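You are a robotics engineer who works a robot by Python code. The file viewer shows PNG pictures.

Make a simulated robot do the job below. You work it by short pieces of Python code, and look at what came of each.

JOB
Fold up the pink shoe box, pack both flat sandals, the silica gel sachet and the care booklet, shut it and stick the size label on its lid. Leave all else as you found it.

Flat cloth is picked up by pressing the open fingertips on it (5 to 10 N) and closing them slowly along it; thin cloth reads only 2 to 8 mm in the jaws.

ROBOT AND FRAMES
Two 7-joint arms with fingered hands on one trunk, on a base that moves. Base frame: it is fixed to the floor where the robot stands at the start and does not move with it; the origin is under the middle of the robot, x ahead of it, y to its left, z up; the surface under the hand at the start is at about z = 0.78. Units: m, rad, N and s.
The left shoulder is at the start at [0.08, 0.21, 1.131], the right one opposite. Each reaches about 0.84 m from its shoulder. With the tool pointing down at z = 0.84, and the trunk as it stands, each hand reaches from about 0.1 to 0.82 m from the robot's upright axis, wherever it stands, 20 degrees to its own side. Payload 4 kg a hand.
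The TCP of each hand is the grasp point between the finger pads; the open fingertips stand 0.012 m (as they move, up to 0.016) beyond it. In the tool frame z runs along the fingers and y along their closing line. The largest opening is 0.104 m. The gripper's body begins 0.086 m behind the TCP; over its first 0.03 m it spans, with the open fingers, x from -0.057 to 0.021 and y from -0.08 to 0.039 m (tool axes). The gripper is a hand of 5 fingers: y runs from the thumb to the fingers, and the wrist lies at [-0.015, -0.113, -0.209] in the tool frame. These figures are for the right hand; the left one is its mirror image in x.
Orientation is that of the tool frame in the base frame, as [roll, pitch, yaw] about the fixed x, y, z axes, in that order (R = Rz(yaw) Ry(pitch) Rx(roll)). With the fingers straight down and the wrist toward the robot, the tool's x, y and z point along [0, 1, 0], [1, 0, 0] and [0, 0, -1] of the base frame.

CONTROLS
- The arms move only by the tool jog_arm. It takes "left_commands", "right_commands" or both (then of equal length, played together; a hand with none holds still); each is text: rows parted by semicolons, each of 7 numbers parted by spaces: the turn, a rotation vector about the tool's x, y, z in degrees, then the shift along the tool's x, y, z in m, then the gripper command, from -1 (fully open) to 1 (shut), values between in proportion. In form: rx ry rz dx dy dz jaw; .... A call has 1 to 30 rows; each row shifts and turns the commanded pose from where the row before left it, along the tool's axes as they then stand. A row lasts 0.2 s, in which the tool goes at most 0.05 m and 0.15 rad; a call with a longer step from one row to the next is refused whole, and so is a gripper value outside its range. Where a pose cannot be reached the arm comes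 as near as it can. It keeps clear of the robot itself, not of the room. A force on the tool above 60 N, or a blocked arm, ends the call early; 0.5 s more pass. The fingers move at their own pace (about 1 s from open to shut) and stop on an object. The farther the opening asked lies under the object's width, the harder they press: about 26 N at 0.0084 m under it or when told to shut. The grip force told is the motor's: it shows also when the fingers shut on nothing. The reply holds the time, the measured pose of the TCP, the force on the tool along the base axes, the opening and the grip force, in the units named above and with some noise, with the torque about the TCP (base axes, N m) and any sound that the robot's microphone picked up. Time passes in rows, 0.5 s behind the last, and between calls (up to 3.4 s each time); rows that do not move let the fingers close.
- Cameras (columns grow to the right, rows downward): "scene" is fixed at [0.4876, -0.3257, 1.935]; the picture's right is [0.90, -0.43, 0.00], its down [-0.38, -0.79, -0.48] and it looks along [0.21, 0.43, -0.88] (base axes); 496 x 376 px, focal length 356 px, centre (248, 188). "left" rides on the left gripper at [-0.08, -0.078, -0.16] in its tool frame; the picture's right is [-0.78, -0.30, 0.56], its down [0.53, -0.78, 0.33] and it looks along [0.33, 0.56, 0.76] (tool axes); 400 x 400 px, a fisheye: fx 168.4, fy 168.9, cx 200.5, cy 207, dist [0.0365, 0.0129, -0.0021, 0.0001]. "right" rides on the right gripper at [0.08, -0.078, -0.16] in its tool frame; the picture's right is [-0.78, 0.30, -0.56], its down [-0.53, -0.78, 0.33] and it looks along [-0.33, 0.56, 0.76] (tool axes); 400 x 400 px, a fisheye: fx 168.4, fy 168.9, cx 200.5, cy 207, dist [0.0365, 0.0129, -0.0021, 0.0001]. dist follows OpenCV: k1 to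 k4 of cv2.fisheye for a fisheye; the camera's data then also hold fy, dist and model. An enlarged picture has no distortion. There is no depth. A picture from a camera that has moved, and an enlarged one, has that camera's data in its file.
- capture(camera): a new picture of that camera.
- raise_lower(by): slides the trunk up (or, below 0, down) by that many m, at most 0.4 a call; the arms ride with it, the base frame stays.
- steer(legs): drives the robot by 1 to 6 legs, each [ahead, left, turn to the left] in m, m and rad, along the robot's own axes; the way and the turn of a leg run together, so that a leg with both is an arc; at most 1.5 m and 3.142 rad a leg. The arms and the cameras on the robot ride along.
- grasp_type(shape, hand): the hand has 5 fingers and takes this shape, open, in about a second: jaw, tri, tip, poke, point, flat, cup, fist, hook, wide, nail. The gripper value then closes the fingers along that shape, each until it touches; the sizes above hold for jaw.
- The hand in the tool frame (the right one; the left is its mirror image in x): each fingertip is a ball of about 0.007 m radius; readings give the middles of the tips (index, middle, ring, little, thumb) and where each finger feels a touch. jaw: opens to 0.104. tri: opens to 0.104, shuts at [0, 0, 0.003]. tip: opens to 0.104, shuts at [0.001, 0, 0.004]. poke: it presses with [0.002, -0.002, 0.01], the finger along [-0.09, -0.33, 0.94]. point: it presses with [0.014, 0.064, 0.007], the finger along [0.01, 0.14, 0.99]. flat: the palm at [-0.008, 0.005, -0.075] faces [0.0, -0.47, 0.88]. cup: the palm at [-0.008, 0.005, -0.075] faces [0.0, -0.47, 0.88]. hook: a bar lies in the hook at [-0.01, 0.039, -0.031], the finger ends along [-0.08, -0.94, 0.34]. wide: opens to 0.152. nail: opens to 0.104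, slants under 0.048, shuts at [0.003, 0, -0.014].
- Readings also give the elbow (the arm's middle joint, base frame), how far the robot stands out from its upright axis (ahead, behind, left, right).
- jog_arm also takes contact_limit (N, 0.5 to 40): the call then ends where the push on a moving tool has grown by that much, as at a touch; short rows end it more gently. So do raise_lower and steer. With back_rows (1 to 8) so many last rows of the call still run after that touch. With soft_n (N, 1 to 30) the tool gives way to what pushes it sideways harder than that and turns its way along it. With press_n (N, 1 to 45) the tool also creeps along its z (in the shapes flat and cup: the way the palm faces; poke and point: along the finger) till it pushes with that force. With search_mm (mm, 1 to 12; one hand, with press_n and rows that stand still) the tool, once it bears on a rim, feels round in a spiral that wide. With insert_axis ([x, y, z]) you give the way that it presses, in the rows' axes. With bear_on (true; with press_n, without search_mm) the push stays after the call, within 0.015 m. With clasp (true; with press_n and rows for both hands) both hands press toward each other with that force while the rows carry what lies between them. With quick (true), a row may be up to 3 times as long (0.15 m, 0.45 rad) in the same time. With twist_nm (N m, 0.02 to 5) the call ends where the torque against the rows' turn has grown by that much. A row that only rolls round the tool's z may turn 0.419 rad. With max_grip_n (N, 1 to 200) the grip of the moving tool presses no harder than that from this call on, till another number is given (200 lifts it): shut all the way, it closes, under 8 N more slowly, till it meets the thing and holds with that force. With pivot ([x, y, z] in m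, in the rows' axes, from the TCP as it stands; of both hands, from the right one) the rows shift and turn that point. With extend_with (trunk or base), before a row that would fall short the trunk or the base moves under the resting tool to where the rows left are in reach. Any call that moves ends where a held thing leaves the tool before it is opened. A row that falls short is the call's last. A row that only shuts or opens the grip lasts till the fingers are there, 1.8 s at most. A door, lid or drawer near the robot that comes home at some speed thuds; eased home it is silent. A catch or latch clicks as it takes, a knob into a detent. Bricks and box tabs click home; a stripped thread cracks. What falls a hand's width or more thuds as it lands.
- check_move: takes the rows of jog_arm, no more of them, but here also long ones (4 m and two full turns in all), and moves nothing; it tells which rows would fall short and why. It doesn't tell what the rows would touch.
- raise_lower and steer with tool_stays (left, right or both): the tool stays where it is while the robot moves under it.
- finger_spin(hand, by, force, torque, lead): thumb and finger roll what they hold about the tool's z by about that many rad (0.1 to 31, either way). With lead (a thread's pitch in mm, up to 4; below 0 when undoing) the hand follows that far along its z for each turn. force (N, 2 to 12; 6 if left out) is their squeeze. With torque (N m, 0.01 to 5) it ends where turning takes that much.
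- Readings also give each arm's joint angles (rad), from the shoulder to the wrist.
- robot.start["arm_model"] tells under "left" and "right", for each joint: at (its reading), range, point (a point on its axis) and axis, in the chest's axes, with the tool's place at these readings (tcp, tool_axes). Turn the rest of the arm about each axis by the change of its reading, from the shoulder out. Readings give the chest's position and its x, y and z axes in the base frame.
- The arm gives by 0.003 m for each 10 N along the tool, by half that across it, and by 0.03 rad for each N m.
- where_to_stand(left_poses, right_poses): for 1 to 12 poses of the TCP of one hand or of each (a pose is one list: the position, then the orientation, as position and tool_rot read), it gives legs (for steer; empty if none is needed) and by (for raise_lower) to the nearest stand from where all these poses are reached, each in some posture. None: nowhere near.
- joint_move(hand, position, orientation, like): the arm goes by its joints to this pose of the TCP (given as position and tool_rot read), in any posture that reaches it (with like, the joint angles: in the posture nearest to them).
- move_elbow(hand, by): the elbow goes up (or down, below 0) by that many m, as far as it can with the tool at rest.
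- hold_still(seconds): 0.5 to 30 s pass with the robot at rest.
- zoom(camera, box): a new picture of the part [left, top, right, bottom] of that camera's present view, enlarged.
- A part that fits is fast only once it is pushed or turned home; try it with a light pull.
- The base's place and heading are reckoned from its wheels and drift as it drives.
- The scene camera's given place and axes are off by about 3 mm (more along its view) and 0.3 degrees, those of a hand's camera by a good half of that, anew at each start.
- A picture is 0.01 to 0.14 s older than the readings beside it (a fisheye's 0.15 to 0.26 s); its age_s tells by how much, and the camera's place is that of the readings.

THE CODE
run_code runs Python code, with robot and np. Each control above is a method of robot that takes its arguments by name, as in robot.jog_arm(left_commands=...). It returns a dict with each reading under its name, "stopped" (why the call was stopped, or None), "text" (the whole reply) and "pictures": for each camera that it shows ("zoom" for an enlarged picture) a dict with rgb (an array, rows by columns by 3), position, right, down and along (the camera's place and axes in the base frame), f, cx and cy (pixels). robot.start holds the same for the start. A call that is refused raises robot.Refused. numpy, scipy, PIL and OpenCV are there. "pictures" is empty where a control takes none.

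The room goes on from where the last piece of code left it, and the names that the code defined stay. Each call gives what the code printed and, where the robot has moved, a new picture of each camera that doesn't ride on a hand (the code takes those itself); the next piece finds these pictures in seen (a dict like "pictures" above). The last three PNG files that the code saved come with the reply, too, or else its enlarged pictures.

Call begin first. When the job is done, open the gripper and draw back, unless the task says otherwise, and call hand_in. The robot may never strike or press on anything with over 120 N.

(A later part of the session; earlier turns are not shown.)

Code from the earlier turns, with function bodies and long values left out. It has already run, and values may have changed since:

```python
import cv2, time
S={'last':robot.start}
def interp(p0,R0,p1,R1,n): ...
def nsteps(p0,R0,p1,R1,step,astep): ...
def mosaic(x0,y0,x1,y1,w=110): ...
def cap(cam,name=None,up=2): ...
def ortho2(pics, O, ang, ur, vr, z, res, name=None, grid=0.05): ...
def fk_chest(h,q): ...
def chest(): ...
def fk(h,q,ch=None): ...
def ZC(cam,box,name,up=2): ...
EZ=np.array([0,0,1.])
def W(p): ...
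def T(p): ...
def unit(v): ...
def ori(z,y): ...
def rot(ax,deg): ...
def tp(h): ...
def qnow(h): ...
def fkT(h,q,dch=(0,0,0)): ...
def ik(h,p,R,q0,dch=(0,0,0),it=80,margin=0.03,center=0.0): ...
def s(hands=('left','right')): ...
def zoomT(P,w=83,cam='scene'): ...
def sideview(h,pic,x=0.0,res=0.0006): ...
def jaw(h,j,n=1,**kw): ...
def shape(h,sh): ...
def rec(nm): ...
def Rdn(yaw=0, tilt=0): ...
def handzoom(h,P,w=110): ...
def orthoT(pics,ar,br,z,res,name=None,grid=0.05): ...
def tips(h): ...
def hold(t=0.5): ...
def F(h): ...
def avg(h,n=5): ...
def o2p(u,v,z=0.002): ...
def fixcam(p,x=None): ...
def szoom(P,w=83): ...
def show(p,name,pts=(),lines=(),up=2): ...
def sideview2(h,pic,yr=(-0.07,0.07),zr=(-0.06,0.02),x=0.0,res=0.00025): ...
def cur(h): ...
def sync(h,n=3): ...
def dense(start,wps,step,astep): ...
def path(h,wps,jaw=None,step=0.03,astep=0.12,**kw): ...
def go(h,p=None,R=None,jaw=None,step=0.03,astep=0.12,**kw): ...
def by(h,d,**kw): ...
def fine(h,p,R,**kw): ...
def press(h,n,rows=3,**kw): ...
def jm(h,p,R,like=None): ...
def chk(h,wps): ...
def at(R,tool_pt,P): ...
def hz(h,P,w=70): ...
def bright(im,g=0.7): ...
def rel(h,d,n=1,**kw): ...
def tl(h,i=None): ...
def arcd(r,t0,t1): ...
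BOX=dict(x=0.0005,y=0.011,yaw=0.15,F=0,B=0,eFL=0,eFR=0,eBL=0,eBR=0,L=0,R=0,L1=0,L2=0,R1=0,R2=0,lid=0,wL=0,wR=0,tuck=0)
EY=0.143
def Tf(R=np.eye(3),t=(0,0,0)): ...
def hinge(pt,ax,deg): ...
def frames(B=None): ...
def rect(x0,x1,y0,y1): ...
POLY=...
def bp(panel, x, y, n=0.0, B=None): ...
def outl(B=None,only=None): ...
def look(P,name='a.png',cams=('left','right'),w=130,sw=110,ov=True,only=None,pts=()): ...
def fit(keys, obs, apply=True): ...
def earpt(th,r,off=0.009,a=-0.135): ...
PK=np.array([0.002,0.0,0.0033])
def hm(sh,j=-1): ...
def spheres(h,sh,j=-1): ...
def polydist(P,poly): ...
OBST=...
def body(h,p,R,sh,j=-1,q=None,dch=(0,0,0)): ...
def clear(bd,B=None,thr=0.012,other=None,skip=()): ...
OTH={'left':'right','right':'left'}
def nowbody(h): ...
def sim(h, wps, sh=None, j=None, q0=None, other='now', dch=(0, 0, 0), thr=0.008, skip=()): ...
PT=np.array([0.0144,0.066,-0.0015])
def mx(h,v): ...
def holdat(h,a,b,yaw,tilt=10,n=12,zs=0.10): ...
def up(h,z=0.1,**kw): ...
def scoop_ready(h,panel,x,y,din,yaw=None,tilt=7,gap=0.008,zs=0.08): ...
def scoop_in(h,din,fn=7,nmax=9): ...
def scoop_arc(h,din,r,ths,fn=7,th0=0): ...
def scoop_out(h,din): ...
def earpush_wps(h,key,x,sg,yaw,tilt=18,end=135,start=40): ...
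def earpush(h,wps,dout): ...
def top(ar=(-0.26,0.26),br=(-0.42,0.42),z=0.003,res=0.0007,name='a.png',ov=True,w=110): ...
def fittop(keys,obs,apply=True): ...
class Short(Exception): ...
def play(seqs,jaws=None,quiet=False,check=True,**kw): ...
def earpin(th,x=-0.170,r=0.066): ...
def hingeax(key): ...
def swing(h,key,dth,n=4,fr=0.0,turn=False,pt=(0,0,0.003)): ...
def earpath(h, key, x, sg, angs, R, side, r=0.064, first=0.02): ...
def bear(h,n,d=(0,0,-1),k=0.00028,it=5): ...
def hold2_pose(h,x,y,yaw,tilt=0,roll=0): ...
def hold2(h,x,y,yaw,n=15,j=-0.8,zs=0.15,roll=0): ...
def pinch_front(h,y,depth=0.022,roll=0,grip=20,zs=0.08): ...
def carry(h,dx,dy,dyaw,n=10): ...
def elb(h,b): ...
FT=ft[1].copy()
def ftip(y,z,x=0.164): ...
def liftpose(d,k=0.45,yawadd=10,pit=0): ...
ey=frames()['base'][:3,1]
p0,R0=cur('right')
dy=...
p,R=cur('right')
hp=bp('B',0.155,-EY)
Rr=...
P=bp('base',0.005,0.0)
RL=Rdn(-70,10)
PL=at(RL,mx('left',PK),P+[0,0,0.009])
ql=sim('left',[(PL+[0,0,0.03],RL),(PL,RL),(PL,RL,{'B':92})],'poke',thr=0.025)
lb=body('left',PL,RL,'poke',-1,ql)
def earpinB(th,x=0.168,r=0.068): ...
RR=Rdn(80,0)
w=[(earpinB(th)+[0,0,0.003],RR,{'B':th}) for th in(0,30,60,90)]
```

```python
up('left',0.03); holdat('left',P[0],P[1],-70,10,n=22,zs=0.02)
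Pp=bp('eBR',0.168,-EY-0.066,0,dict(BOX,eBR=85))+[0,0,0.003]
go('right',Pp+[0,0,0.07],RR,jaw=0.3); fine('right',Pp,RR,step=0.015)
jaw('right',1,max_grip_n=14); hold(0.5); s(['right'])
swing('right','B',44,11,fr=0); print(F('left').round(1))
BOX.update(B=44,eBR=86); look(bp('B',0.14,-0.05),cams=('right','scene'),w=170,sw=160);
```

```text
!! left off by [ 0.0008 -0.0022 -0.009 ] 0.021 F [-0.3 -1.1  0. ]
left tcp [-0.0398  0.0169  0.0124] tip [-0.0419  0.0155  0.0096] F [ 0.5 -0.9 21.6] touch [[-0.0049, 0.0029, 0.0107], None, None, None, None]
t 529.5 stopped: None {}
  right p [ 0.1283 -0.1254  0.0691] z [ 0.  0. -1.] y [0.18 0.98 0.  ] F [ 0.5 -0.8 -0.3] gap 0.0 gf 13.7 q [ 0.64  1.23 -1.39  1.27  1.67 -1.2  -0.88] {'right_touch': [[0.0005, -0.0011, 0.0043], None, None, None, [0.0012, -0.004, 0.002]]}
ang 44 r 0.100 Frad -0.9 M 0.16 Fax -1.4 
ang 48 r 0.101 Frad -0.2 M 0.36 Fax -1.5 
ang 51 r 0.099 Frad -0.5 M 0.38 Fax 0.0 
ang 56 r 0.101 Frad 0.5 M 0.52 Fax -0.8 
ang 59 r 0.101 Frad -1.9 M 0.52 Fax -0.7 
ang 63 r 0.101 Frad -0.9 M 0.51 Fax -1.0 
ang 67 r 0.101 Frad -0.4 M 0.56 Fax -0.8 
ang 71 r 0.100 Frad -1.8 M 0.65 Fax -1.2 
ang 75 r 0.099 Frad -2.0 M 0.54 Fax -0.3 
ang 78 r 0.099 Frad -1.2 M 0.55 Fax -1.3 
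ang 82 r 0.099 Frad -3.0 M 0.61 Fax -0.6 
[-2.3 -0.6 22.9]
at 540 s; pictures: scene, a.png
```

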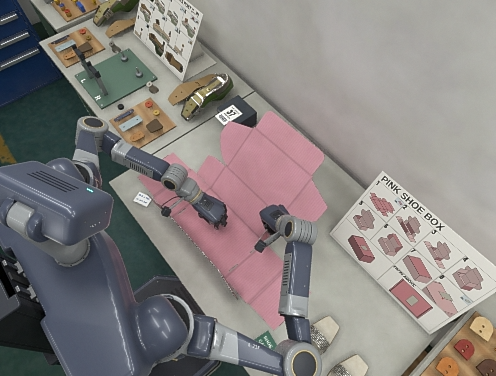

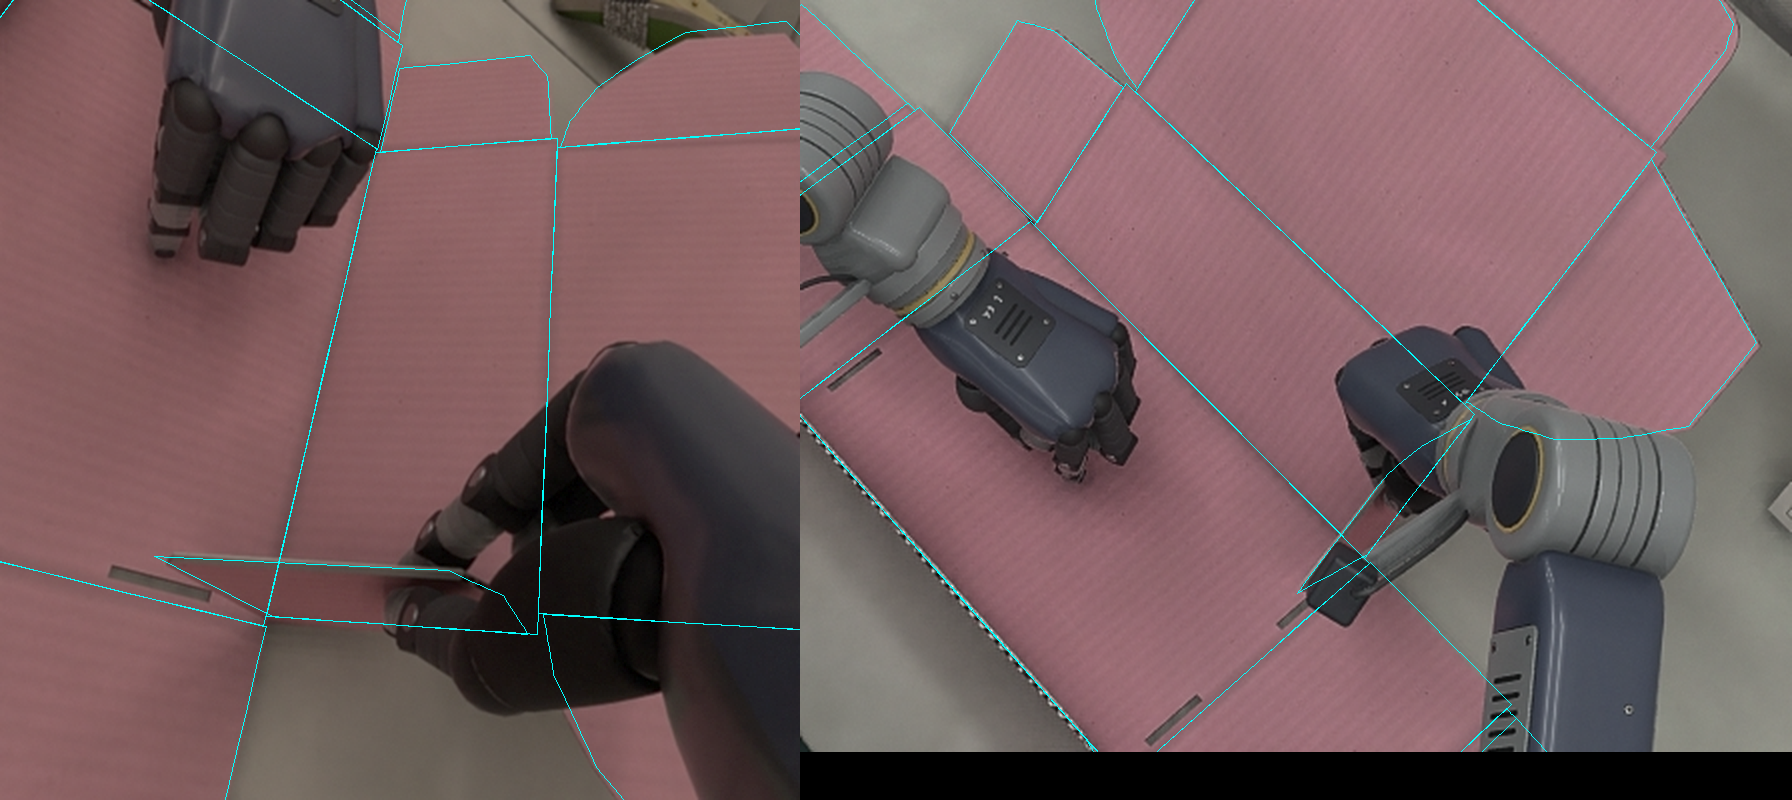

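```python
swing('right','B',45,11,fr=1); print(F('left').round(1))
BOX.update(B=89,eBR=88); look(bp('B',0.16,-0.05),cams=('right','scene'),w=170,sw=160);
```

```text
ang 86 r 0.099 Frad -2.6 M 0.44 Fax -1.6 
ang 91 r 0.099 Frad -2.1 M 0.45 Fax -0.5 
ang 95 r 0.099 Frad 0.9 M 0.44 Fax 0.2 
ang 99 r 0.100 Frad 1.9 M 0.44 Fax -0.5 
ang 103 r 0.098 Frad -1.7 M 0.52 Fax -1.2 
ang 107 r 0.099 Frad 2.7 M 0.36 Fax -1.4 
ang 112 r 0.098 Frad -0.3 M 0.43 Fax 0.1 
ang 115 r 0.099 Frad 2.0 M 0.42 Fax -0.8 
ang 120 r 0.099 Frad 0.2 M 0.44 Fax -0.4 
ang 124 r 0.098 Frad -0.1 M 0.26 Fax -0.2 
ang 128 r 0.099 Frad -0.2 M 0.24 Fax 0.0 
[-5.1  4.4 23.2]
at 551 s; pictures: scene, a.png
```

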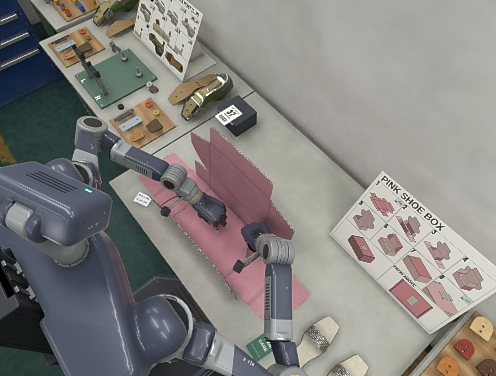

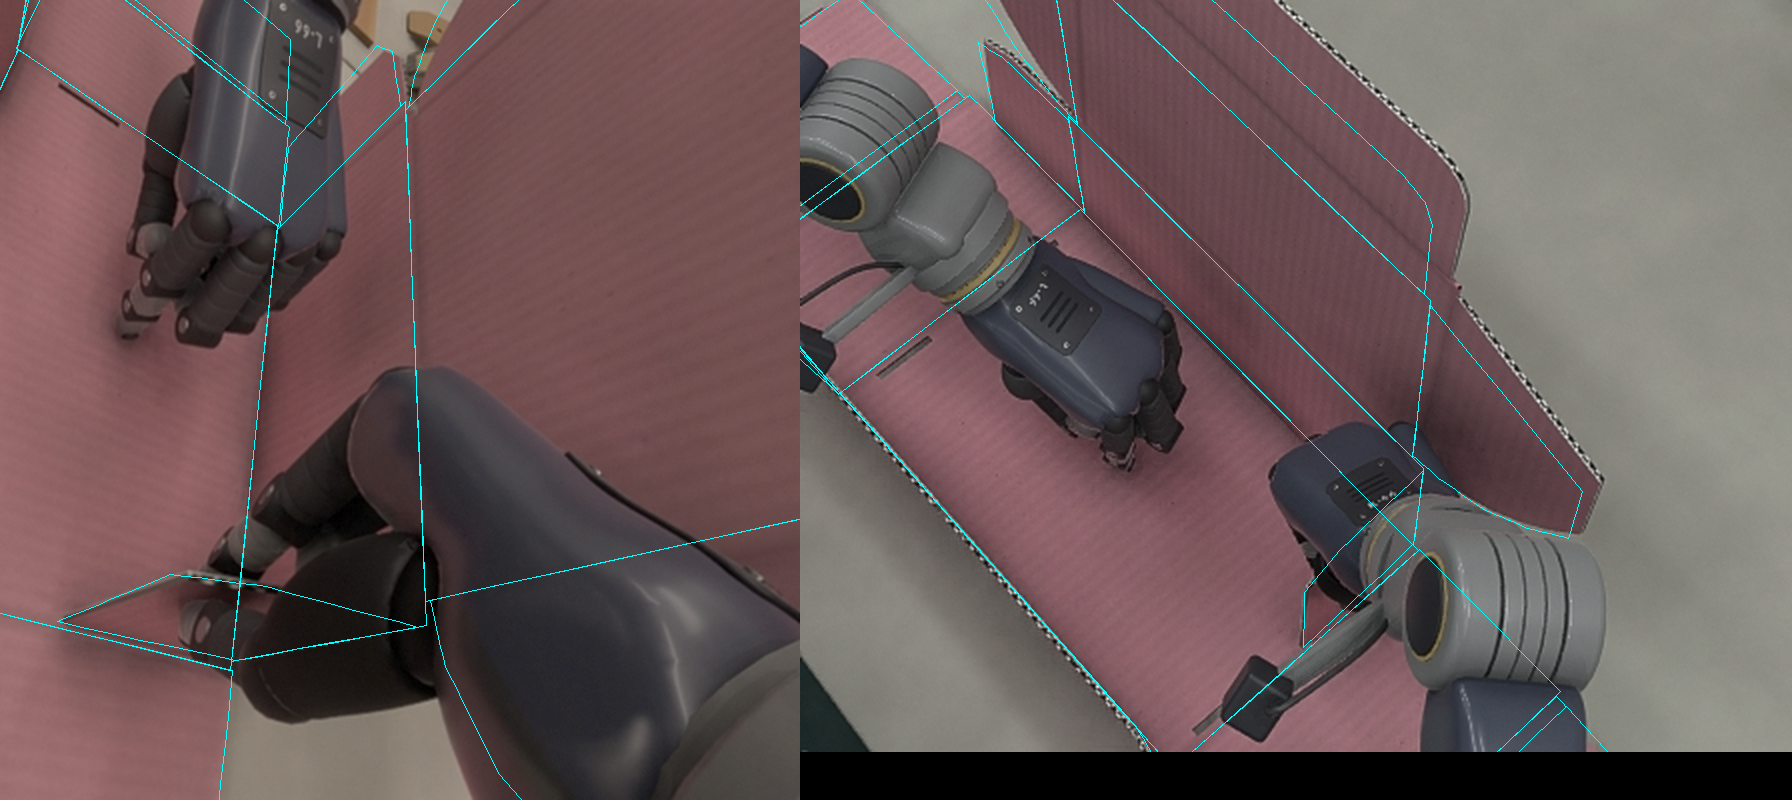

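```python
swing('right','B',4,3,fr=7); BOX.update(B=90)
ex,ey=frames()['base'][:3,0],frames()['base'][:3,1]
def Rside(h,pitch,yawoff=0,roll=0):
    # handshake pose: fingers point inward along the box's y, closing line along x (fingers behind)
    sg=1 if h=='left' else -1; t=np.radians(pitch)
    R=ori(-sg*ey*np.cos(t)-EZ*np.sin(t),ex); return rot(EZ,yawoff)@rot(ey,roll)@R
for pitch in(20,30):
    R=Rside('left',pitch); P=bp('eBL',0.155,0.168)
    print(pitch); sim('left',[([-0.06,0.2,0.2],Rdn(-60,10)),(P+ey*0.12+[0,0,0.06],R),(P+ey*0.08+[0,0,0.01],R),(P,R)],'jaw',0.0,thr=0.015)
print(chk('left',[(tp('left')[0]+[0,0,0.16],tp('left')[1]),([-0.06,0.2,0.2],Rdn(-60,10)),(P+ey*0.12+[0,0,0.06],R),(P,R)]))
```

```text
ang 129 r 0.098 Frad 1.7 M 0.31 Fax -1.2 
ang 131 r 0.099 Frad 4.9 M 0.24 Fax -0.7 
ang 133 r 0.097 Frad 4.4 M 0.32 Fax -0.5 
20
[-0.06  0.2   0.2 ]  q [ 1.6  1.3 -1.3  2.1  1.9 -1.3 -0.6]  []
[0.027 0.306 0.127]  q [ 1.5  0.6 -0.9  1.4  1.8 -1.5  0. ]  []
[0.03  0.267 0.077]  q [ 1.4  0.4 -0.8  1.4  1.6 -1.5 -0.1]  []
[0.034 0.187 0.067]  q [ 1.3  0.2 -0.7  1.6  1.4 -1.5 -0. ]  []
30
[-0.06  0.2   0.2 ]  q [ 1.6  1.3 -1.3  2.1  1.9 -1.3 -0.6]  []
[0.027 0.306 0.127]  q [ 1.6  0.7 -1.   1.5  1.7 -1.4  0. ]  []
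[0.03  0.267 0.077]  q [ 1.5  0.4 -0.9  1.5  1.5 -1.5 -0. ]  []
[0.034 0.187 0.067]  q [ 1.3  0.2 -0.8  1.7  1.2 -1.5  0. ]  []
every row is in reach
at 554 s; pictures: scene
```

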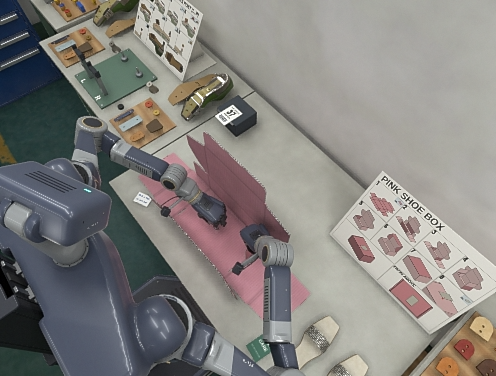

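```python
print(bear('right',10)); 
up('left',0.16); go('left',[-0.06,0.22,0.2],Rdn(-60,10)); shape('left','jaw')
R=Rside('left',25); P=bp('eBL',0.157,0.160)
sim('left',[(P+ey*0.11+[0,0,0.05],R),(P,R)],'jaw',0.9,thr=0.015)
path('left',[(P+ey*0.13+[0,0,0.07],R),(P+ey*0.095+[0,0,0.02],R)],jaw=0.0); print(T(S['last']['left_elbow']),F('right').round(1))
look(bp('B',0.16,0.16),cams=('left','scene'),w=130,sw=130);
```

```text
[-1.9 -0.6  8.7]
  !! left off by [ 0.0031 -0.0014 -0.0119] 0.02 F [ 0.3 -0.4 -0.5]
[0.028 0.289 0.119]  q [ 1.6  0.7 -1.1  1.5  1.8 -1.4  0. ]  []
[0.035 0.179 0.069]  q [ 1.4  0.2 -0.9  1.7  1.3 -1.4  0. ]  ['B/indexT 4', 'eBL/middleT -2']
[-0.3934  0.433   0.1981] [-1.9  0.8  9.2]
at 565 s; pictures: scene, a.png
```

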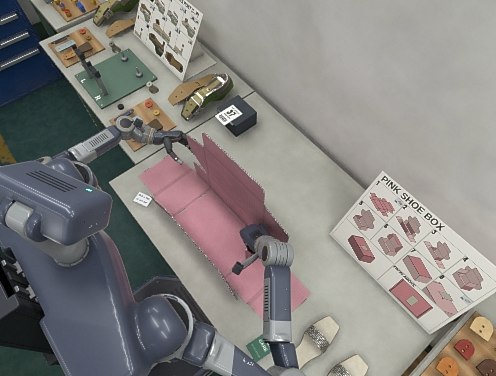

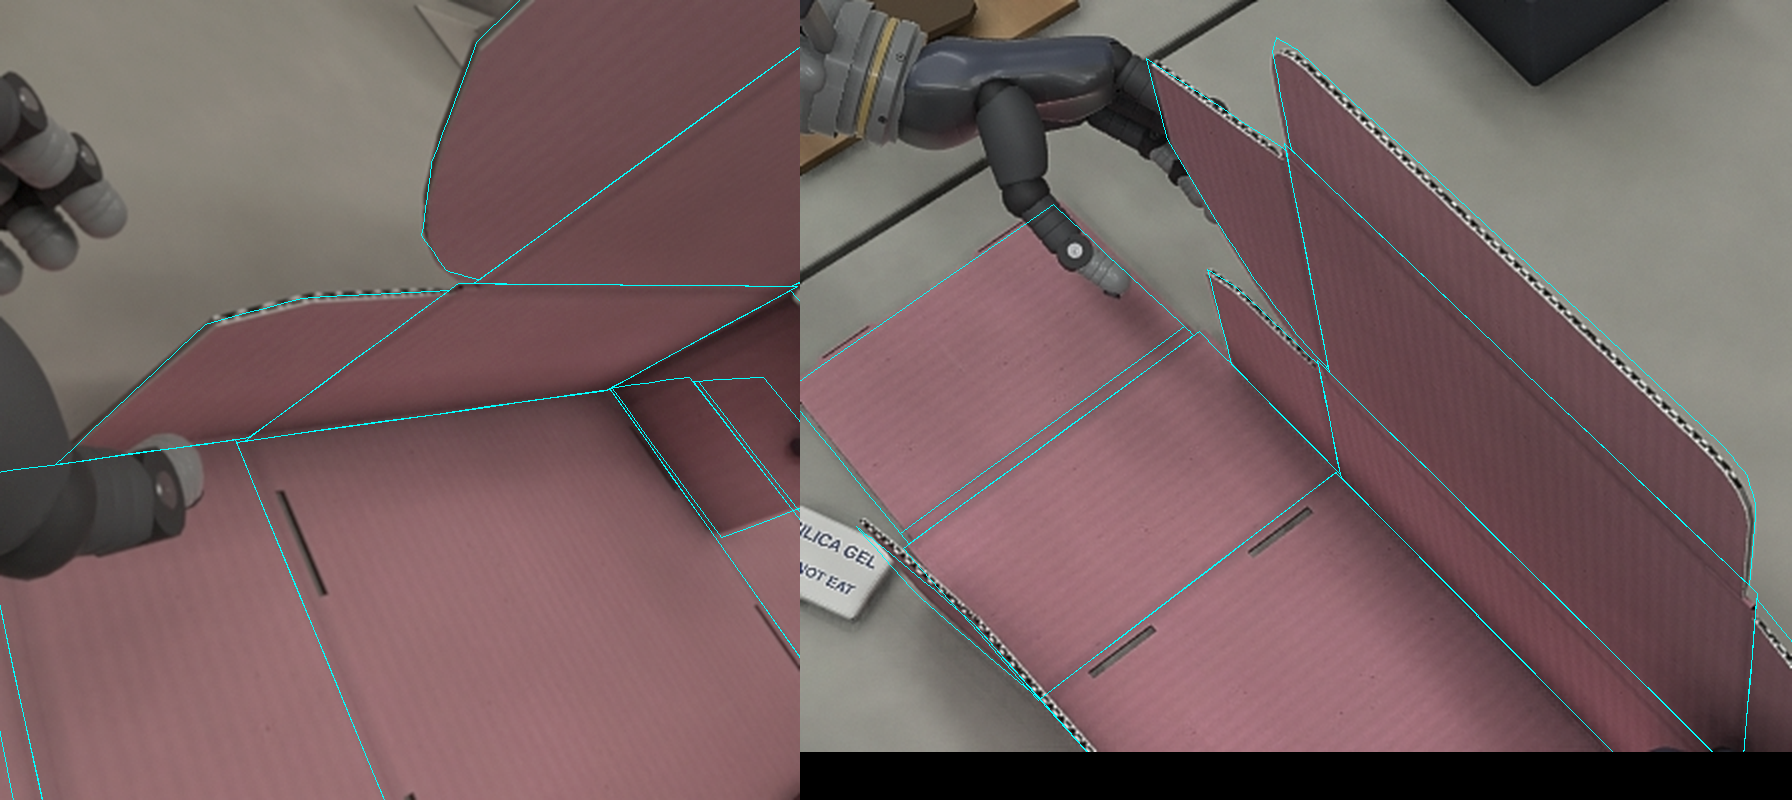

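```python
BOX['B']=91; P=bp('eBL',0.157,0.151)
sim('left',[(P,R)],'jaw',0.0,thr=0.02)
fine('left',P,R,step=0.012); print(F('left').round(1))
jaw('left',1,max_grip_n=25); hold(0.5); print(bear('left',8)); s()
jaw('right',0.4); hold(0.5); print(bear('left',10))
up('right',0.0105); by('right',-ex*0.015+[0,0,0.06]); 
look(bp('B',0.16,0.0),cams=('left','scene'),w=150,sw=150);
```

```text
[0.034 0.17  0.069]  q [ 1.7  0.8 -1.8  1.7  2.  -0.8 -0. ]  ['eBL/palm 3']
[-1.2  0.3  0.2]
[ 0.5 -0.2  8.8]
t 578.9 stopped: None {}
  left p [0.0329 0.1698 0.0677] z [ 0.06 -0.91 -0.42] y [1.   0.06 0.01] F [ 0.5 -0.2  8.8] gap 0.0 gf 25.0 q [ 1.72  0.92 -1.88  1.7   2.1  -0.67 -0.11] {'left_touch': [[-0.005, 0.0019, 0.0049], [0.011, 0.0008, 0.0033], [0.0272, 0.0007, 0.0002], [0.0426, -0.0002, -0.0119], [-0.0006, -0.0018, 0.0021]]}
  right p [-0.0109 -0.1304  0.0745] z [ 0.  0. -1.] y [0.18 0.98 0.  ] F [-0.4  0.5  8.1] gap 0.0 gf 13.7 q [ 1.01  1.17 -1.56  1.89  1.53 -1.15 -0.59] {'right_touch': [[0.0013, 0.0001, 0.0036], None, None, None, [0.0031, -0.003, 0.0037]]}
[ 2.7 -0.7  9.1]
  !! right off by [-0.0017 -0.0016 -0.0061] 0.0 F [-0.2  0.   0.6]
at 584 s; pictures: scene, a.png
```

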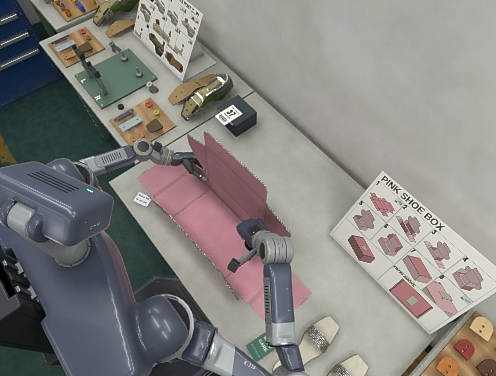

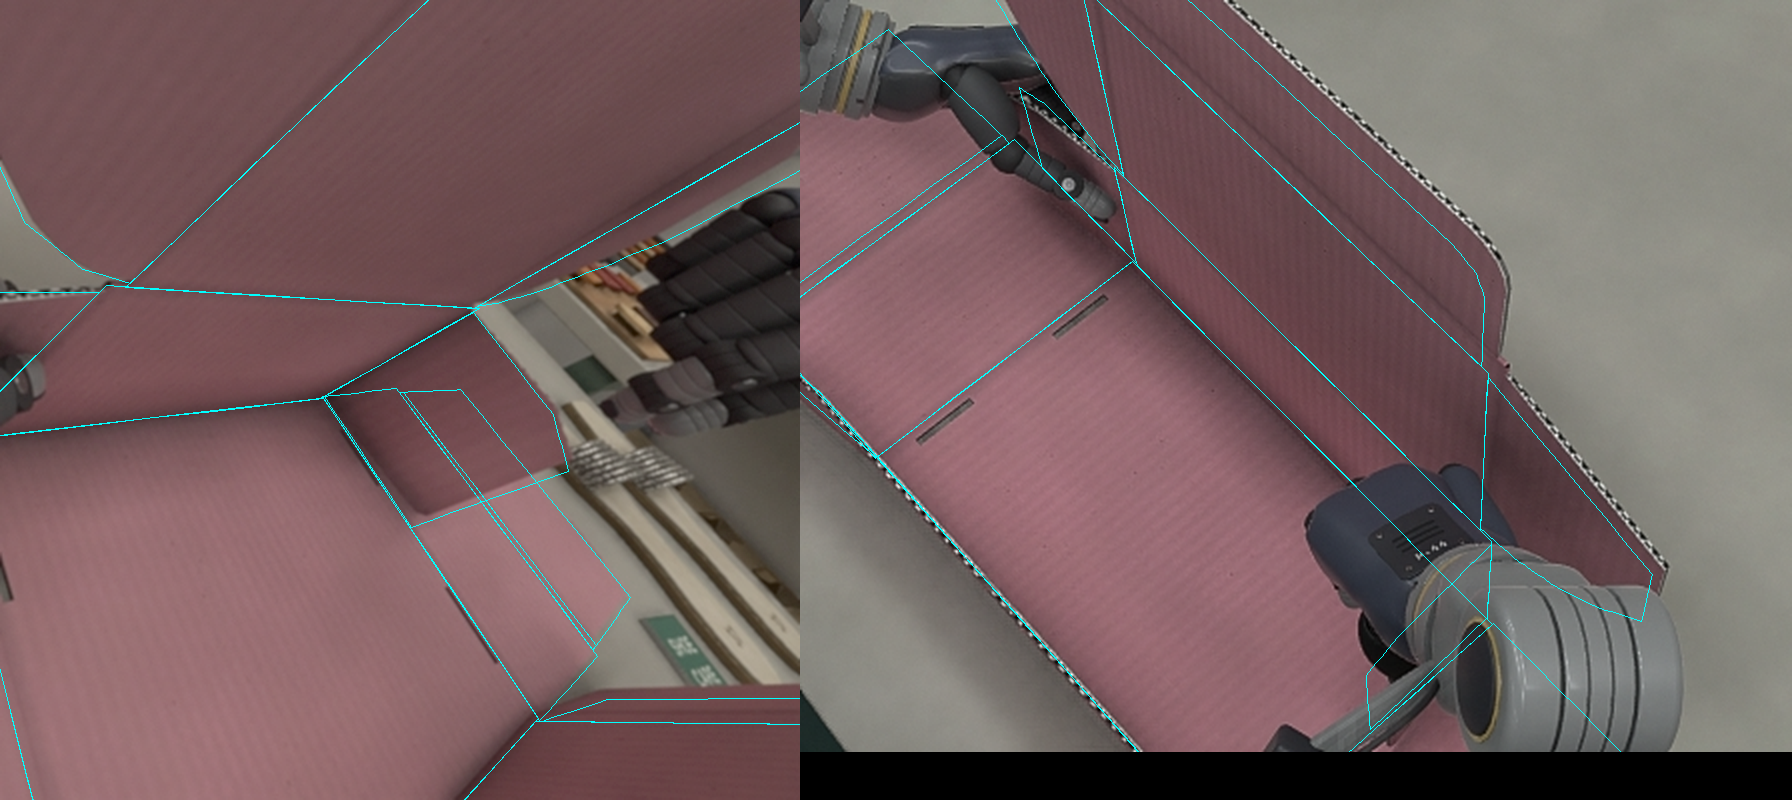

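```python
BOX.update(B=89.3,eBR=82)
_SP={}
def sph(h,sh,j):
    k=(h,sh,j)
    if k not in _SP: _SP[k]=spheres(h,sh,j)
    return _SP[k]
def Rypr(h,yaw,tilt,roll):
    # roll>0: little-finger side goes down (thumb side up)
    return Rdn(yaw,tilt)@rot((0,1,0),roll if h=='right' else -roll)
def minclear(h,p,R,sh,j,B,touch=(),tipn=('indexT',),other=None,M=None):
    P,r,nm=sph(h,sh,j); P=p+P@R.T; M=M or frames(B); ist=np.array([n in tipn for n in nm]); best=(1,'')
    for k in POLY:
        L=(P-M[k][:3,3])@M[k][:3,:3]; d=polydist(L,POLY[k])-r
        if k in touch: d=np.where(ist,1,d+0.004)
        i=d.argmin()
        if d[i]<best[0]: best=(d[i],k+'/'+nm[i])
    for k,(lo,hi) in OBST.items():
        d=np.linalg.norm(P-np.clip(P,lo,hi),axis=1)-r; i=d.argmin()
        if d[i]<best[0]: best=(d[i],k+'/'+nm[i])
    if other is not None:
        D=np.linalg.norm(P[::2,None]-other[0][::2],axis=-1)-r[::2,None]-other[1][::2]-0.012
        if D.min()<best[0]: best=(D.min(),'other')
    return best
def search(h,sh,j,tipv,targets,yaws,tilts,rolls,touch,tipn=('indexT',),other='now',cap=0.014,w=0.00004,reach=(0.27,0.565)):
    # targets: list of (point, box changes)
    ob=nowbody(OTH[h]) if isinstance(other,str) else other
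    cand=[(a,b,c) for a in yaws for b in tilts for c in rolls]; Rs_=[Rypr(h,*c) for c in cand]; C=np.array(cand,float)
    sh_=fkT(h,qnow(h))[2][1]; wr=mx(h,(-0.015,-0.1135,-0.209)); B=dict(BOX); cost=[];info=[]
    for P,ch in targets:
        B.update(ch); M=frames(B); cs=[];inf=[]
        for R in Rs_:
            p=P-R@tipv; dw=np.linalg.norm(p+R@wr-sh_)
            if not reach[0]<dw<reach[1]: cs.append(1);inf.append((-1,'reach'));continue
            m=minclear(h,p,R,sh,j,B,touch,tipn,ob,M); cs.append(cap-min(m[0],cap)); inf.append(m)
        cost.append(np.array(cs)); info.append(inf)
    D=np.linalg.norm(C[:,None]-C[None],axis=-1); D=w*D*(1+D/30); acc=cost[0]; back=[]
    for c in cost[1:]:
        t=acc[:,None]+D; back.append(t.argmin(0)); acc=t.min(0)+c
    i=acc.argmin(); idx=[i]
    for b in back[::-1]: i=b[i]; idx.append(i)
    idx=idx[::-1]; out=[]
    for (P,ch),i,inf in zip(targets,idx,info):
        print(ch,cand[i],'%.0f %s'%(inf[i][0]*1000,inf[i][1])); out.append((P-Rs_[i]@tipv,Rs_[i],ch))
    return out
t0=time.time()
tg=[(bp('eBR',x,-EY-0.07,0.02 if i==0 else 0.0087,dict(BOX,eBR=a)),{'eBR':a}) for i,(a,x) in enumerate([(82,0.168),(75,0.168),(55,0.168),(35,0.165),(15,0.16),(-5,0.16),(-25,0.16),(-42,0.16)])]
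wps=search('right','point',-1,PT,tg,range(0,91,15),range(-10,51,10),(-20,0,20,40),('eBR',)); print(time.time()-t0)
sim('right',wps,'point'); print(chk('right',[w[:2] for w in wps]))
```

```text
{'eBR': 82} (90, -10, -20) 13 eBR/thumbT
{'eBR': 75} (90, -10, -20) 6 eBR/indexM
{'eBR': 55} (90, -10, -20) 8 eBR/indexM
{'eBR': 35} (75, -10, -20) 9 eBR/indexM
{'eBR': 15} (60, 20, -20) 12 eBR/indexM
{'eBR': -5} (60, 20, -20) 14 eBR/indexM
{'eBR': -25} (60, 20, -20) 15 eBR/indexM
{'eBR': -42} (60, 20, -20) 14 eBR/indexM
2.9726924896240234
[-0.006 -0.182  0.096] {'eBR': 82} q [ 1.1  1.3 -1.5  2.1  1.4 -1.2 -0.8]  []
[-0.003 -0.202  0.096] {'eBR': 75} q [ 1.2  1.3 -1.5  2.1  1.4 -1.2 -0.9]  ['eBR/indexT 0']
[ 0.006 -0.225  0.096] {'eBR': 55} q [ 1.2  1.2 -1.5  2.   1.5 -1.2 -1. ]  ['eBR/indexT 0']
[ 0.005 -0.245  0.092] {'eBR': 35} q [ 1.3  1.2 -1.6  2.1  1.3 -1.2 -0.7]  ['eBR/indexT 0']
[ 0.01  -0.252  0.053] {'eBR': 15} q [ 1.8  1.  -1.9  2.   1.5 -0.6 -1.1]  ['eBR/indexT 0']
[ 0.034 -0.256  0.053] {'eBR': -5} q [ 1.7  1.  -1.9  1.9  1.6 -0.6 -1.1]  ['eBR/indexT 0']
[ 0.058 -0.251  0.052] {'eBR': -25} q [ 1.6  1.  -1.8  1.9  1.5 -0.6 -1. ]  ['eBR/indexT 0']
[ 0.077 -0.241  0.052] {'eBR': -42} q [ 1.5  1.  -1.8  1.8  1.5 -0.6 -1. ]  ['eBR/indexT 0']
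every row is in reach
at 584 s; pictures: scene
```

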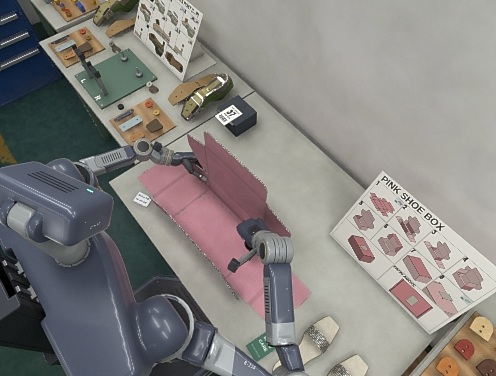

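```python
def tipdense(start,wps,tipv,step,astep):
    out=[]; p0,R0=start
    for w in wps:
        p,R=np.array(w[0],float),w[1]; n=nsteps(p0,R0,p,R,step,astep)
        out+=[(c-Q@tipv,Q) for c,Q in interp(p0+R0@tipv,R0,p+R@tipv,R,n)]; p0,R0=p,R
    return out
def tippath(h,wps,tipv,step=0.012,astep=0.08,**kw): return play({h:tipdense(cur(h),wps,tipv,step,astep)},**kw)
go('right',wps[0][0]-ex*0.02+[0,0,0.05],wps[0][1]); shape('right','point'); go('right',wps[0][0]+[0,0,0.04],wps[0][1]); fine('right',wps[0][0],wps[0][1],step=0.012)
tippath('right',wps[1:6],PT); hold(0.5); print(F('right').round(1),F('left').round(1))
tippath('right',wps[6:],PT,step=0.006); hold(0.5); print(F('right').round(1),F('left').round(1))
BOX['eBR']=-42; look(bp('B',0.16,-0.17),'b.png',cams=('right','scene'),w=130,sw=110)
tippath('right',[wps[6],wps[5],(wps[4][0]-ey*0.01-ex*0.01,wps[4][1])],PT)
BOX['eBR']=-5; look(bp('B',0.16,-0.17),cams=('right','left'),w=130);
```

```text
[-0.3 -0.1  1.1] [4.3 0.6 8.5]
[-0.8 -0.5  0.6] [2.5 0.6 8.4]
at 601 s; pictures: scene, b.png, a.png
```

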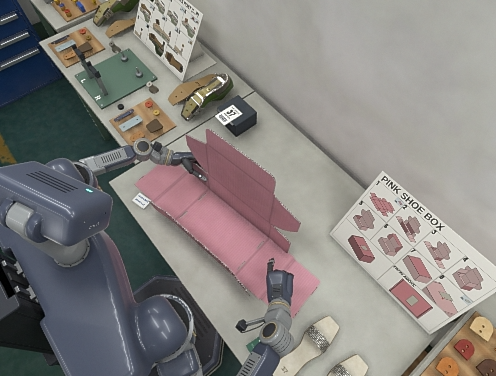

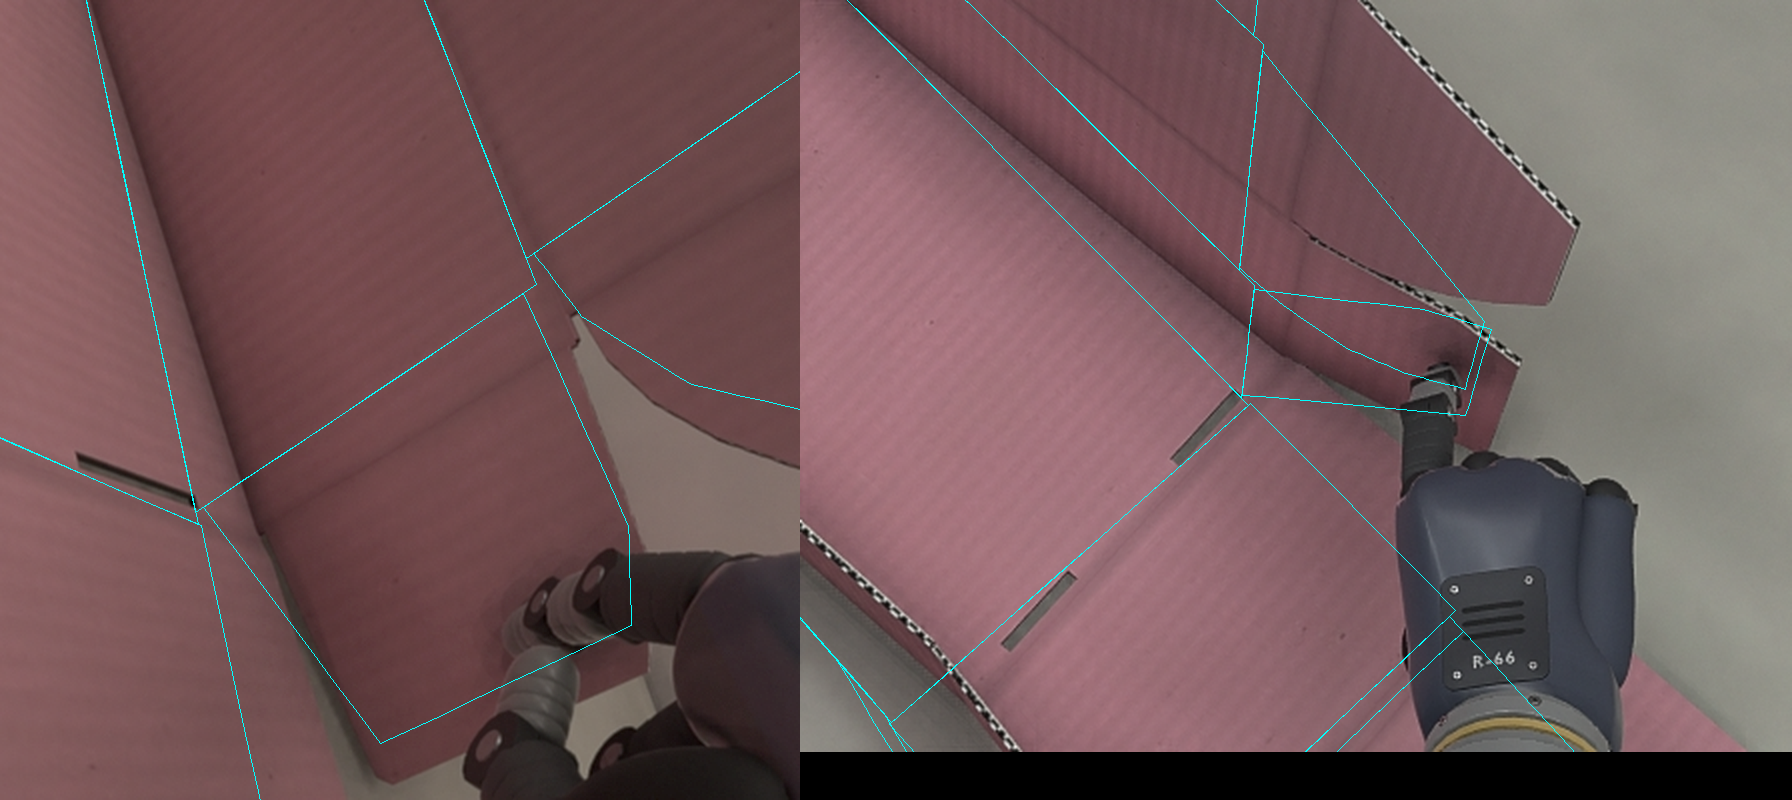

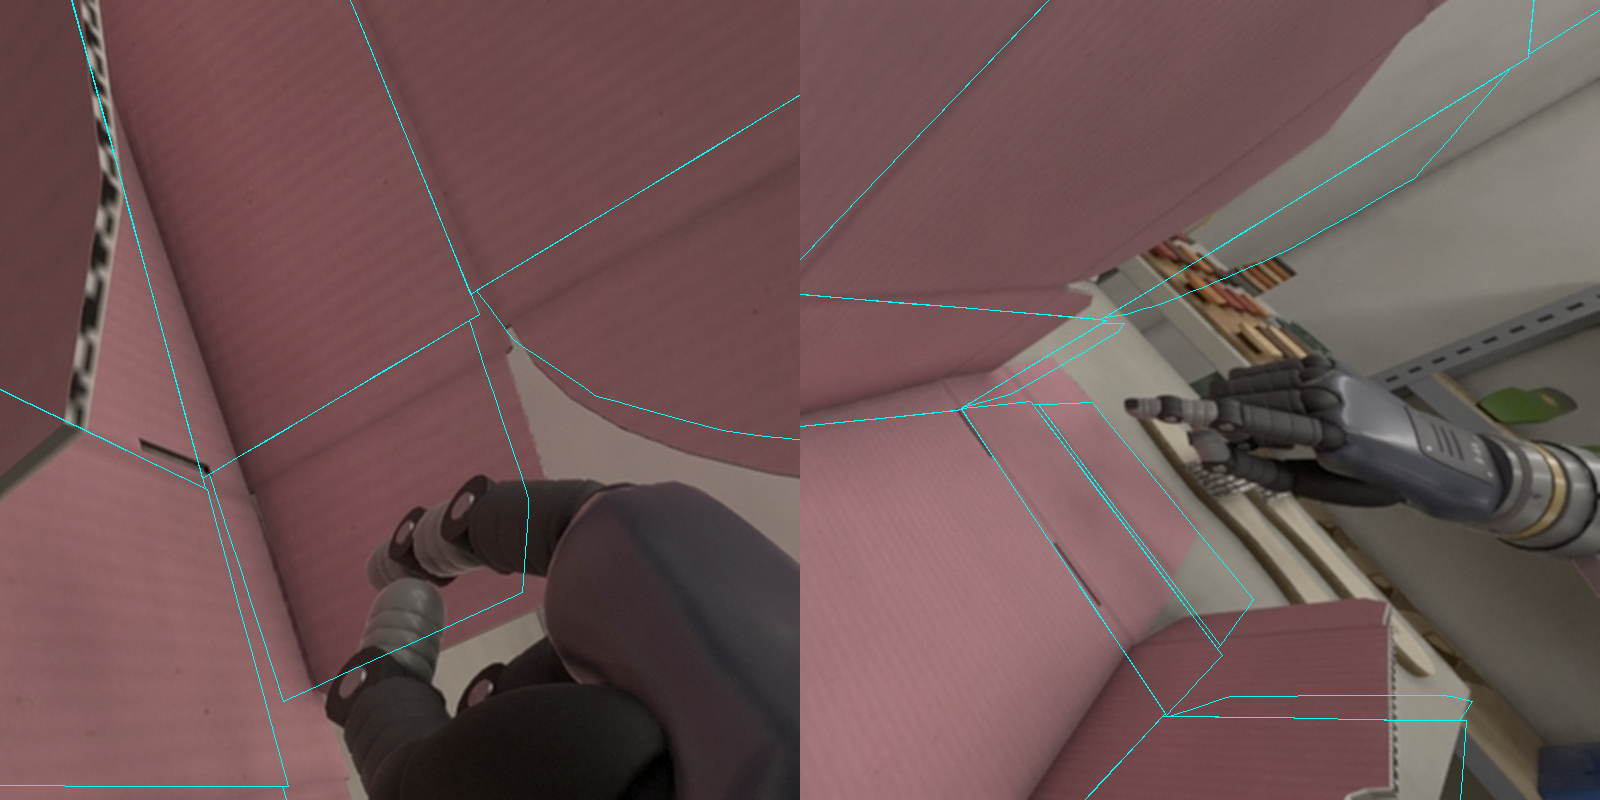

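```python
BOX.update(yaw=9,x=-0.028,y=0.0,eBR=8)
look(bp('base',0.03,-0.02,0.03),cams=('scene','right'),w=150,sw=150);
```

```text
at 601 s; pictures: a.png
```

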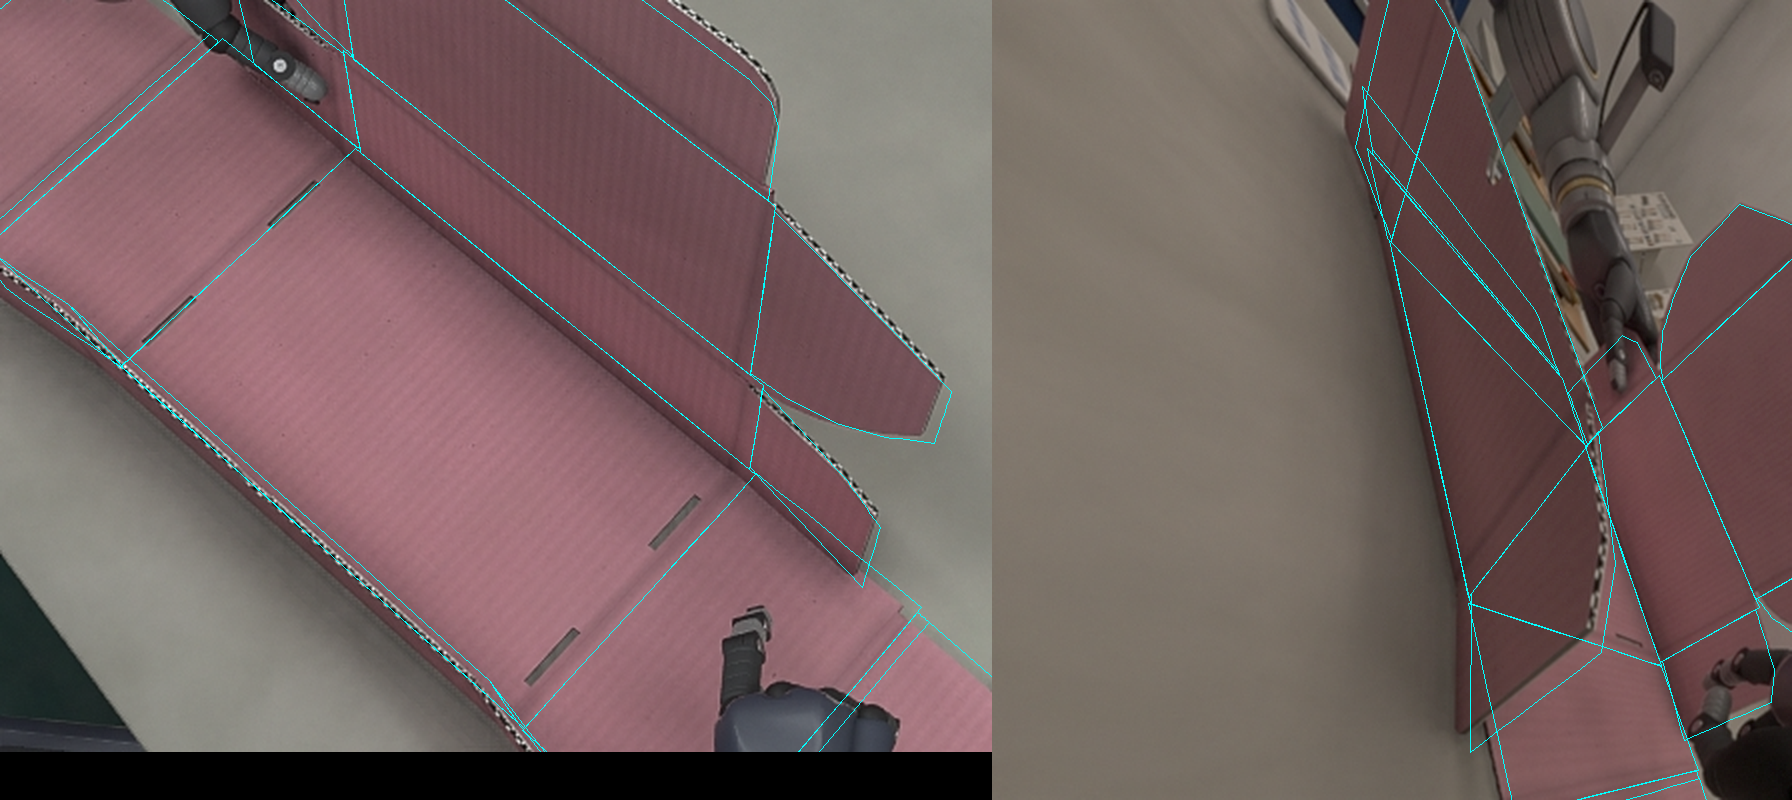

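```python
fit(['x','y','yaw','eBR','B'],[('scene','base',0.066,-0.14,698,497),('scene','base',0.029,-0.14,651,547),('scene','base',-0.029,-0.14,577,630),('scene','base',-0.066,-0.14,527,683),('scene','base',0.066,0.14,316,182),('scene','base',-0.066,0.14,143,344),('scene','eBR',0.179,-0.228,876,512),('scene','wR',0.332,-0.235,944,378),('scene','lid',0.3725,-0.135,773,192)])
ex,ey=frames()['base'][:3,0],frames()['base'][:3,1]
by('right',-ey*0.05+[0,0,0.05]); shape('right','poke')
RH=Rdn(45,32); P=bp('R2',0.03,-0.29); PH=at(RH,PK,P+[0,0,0.0085])
sim('right',[(PH+[0,0,0.05],RH),(PH,RH),(PH,RH,{'B':128,'lid':15})],'poke',thr=0.02)
go('right',PH+[0,0,0.05],RH); fine('right',PH+[0,0,0.003],RH,step=0.012); print(bear('right',7)); tl('right',0)
piv=tp('left')[0]; p,R=tp('right'); Q=rot(EZ,-6); d=(piv+Q@(p-piv)-p)*[1,1,0]
for k in range(4): rel('right',d/4,3); print(bear('right',7,it=2),F('left').round(1))
c=np.array([BOX['x'],BOX['y'],0]); c=piv+Q@(c-piv); BOX.update(x=c[0],y=c[1],yaw=BOX['yaw']-6)
look(bp('base',0.03,-0.02,0.03),cams=('scene',),w=150,sw=150);
```

```text
{'x': np.float64(-0.0351), 'y': np.float64(0.0061), 'yaw': np.float64(8.9806), 'eBR': np.float64(3.0114), 'B': np.float64(87.1076)} resid [ 0.  1.  1.  2. -1.  0. -0.  1.  2.  1.  2.  0.  0.  0. -1. -2. -3. -2.]
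[ 0.04  -0.278  0.063]  q [ 1.8  0.9 -1.7  1.8  1.9 -0.8 -1.2]  []
[ 0.04  -0.278  0.013]  q [ 1.8  0.8 -1.8  1.6  1.9 -0.8 -1.4]  ['R1/indexT 19', 'R2/indexT 1', 'table/indexT 4']
[ 0.04  -0.278  0.013] {'B': 128, 'lid': 15} q [ 1.8  0.8 -1.8  1.6  1.9 -0.8 -1.3]  ['R1/indexT 19', 'R2/indexT 1', 'table/indexT 4']
[-0.6 -0.4  3.8]
right tcp [ 0.0397 -0.2789  0.0097] tip [ 0.0406 -0.2756  0.0078] F [-0.6 -0.4  3.8] touch [[0.0013, -0.0005, 0.0083], None, None, None, None]
[ 1.5 -0.2  5.6] [2.9 0.3 7.5]
[ 2.2 -0.3  6.2] [2.5 0.3 7.8]
[ 1.6 -0.3  7.7] [ 2.2 -0.3  6.4]
[ 1.  -0.2  6.7] [ 3.2 -0.1  8. ]
at 620 s; pictures: scene, a.png
```

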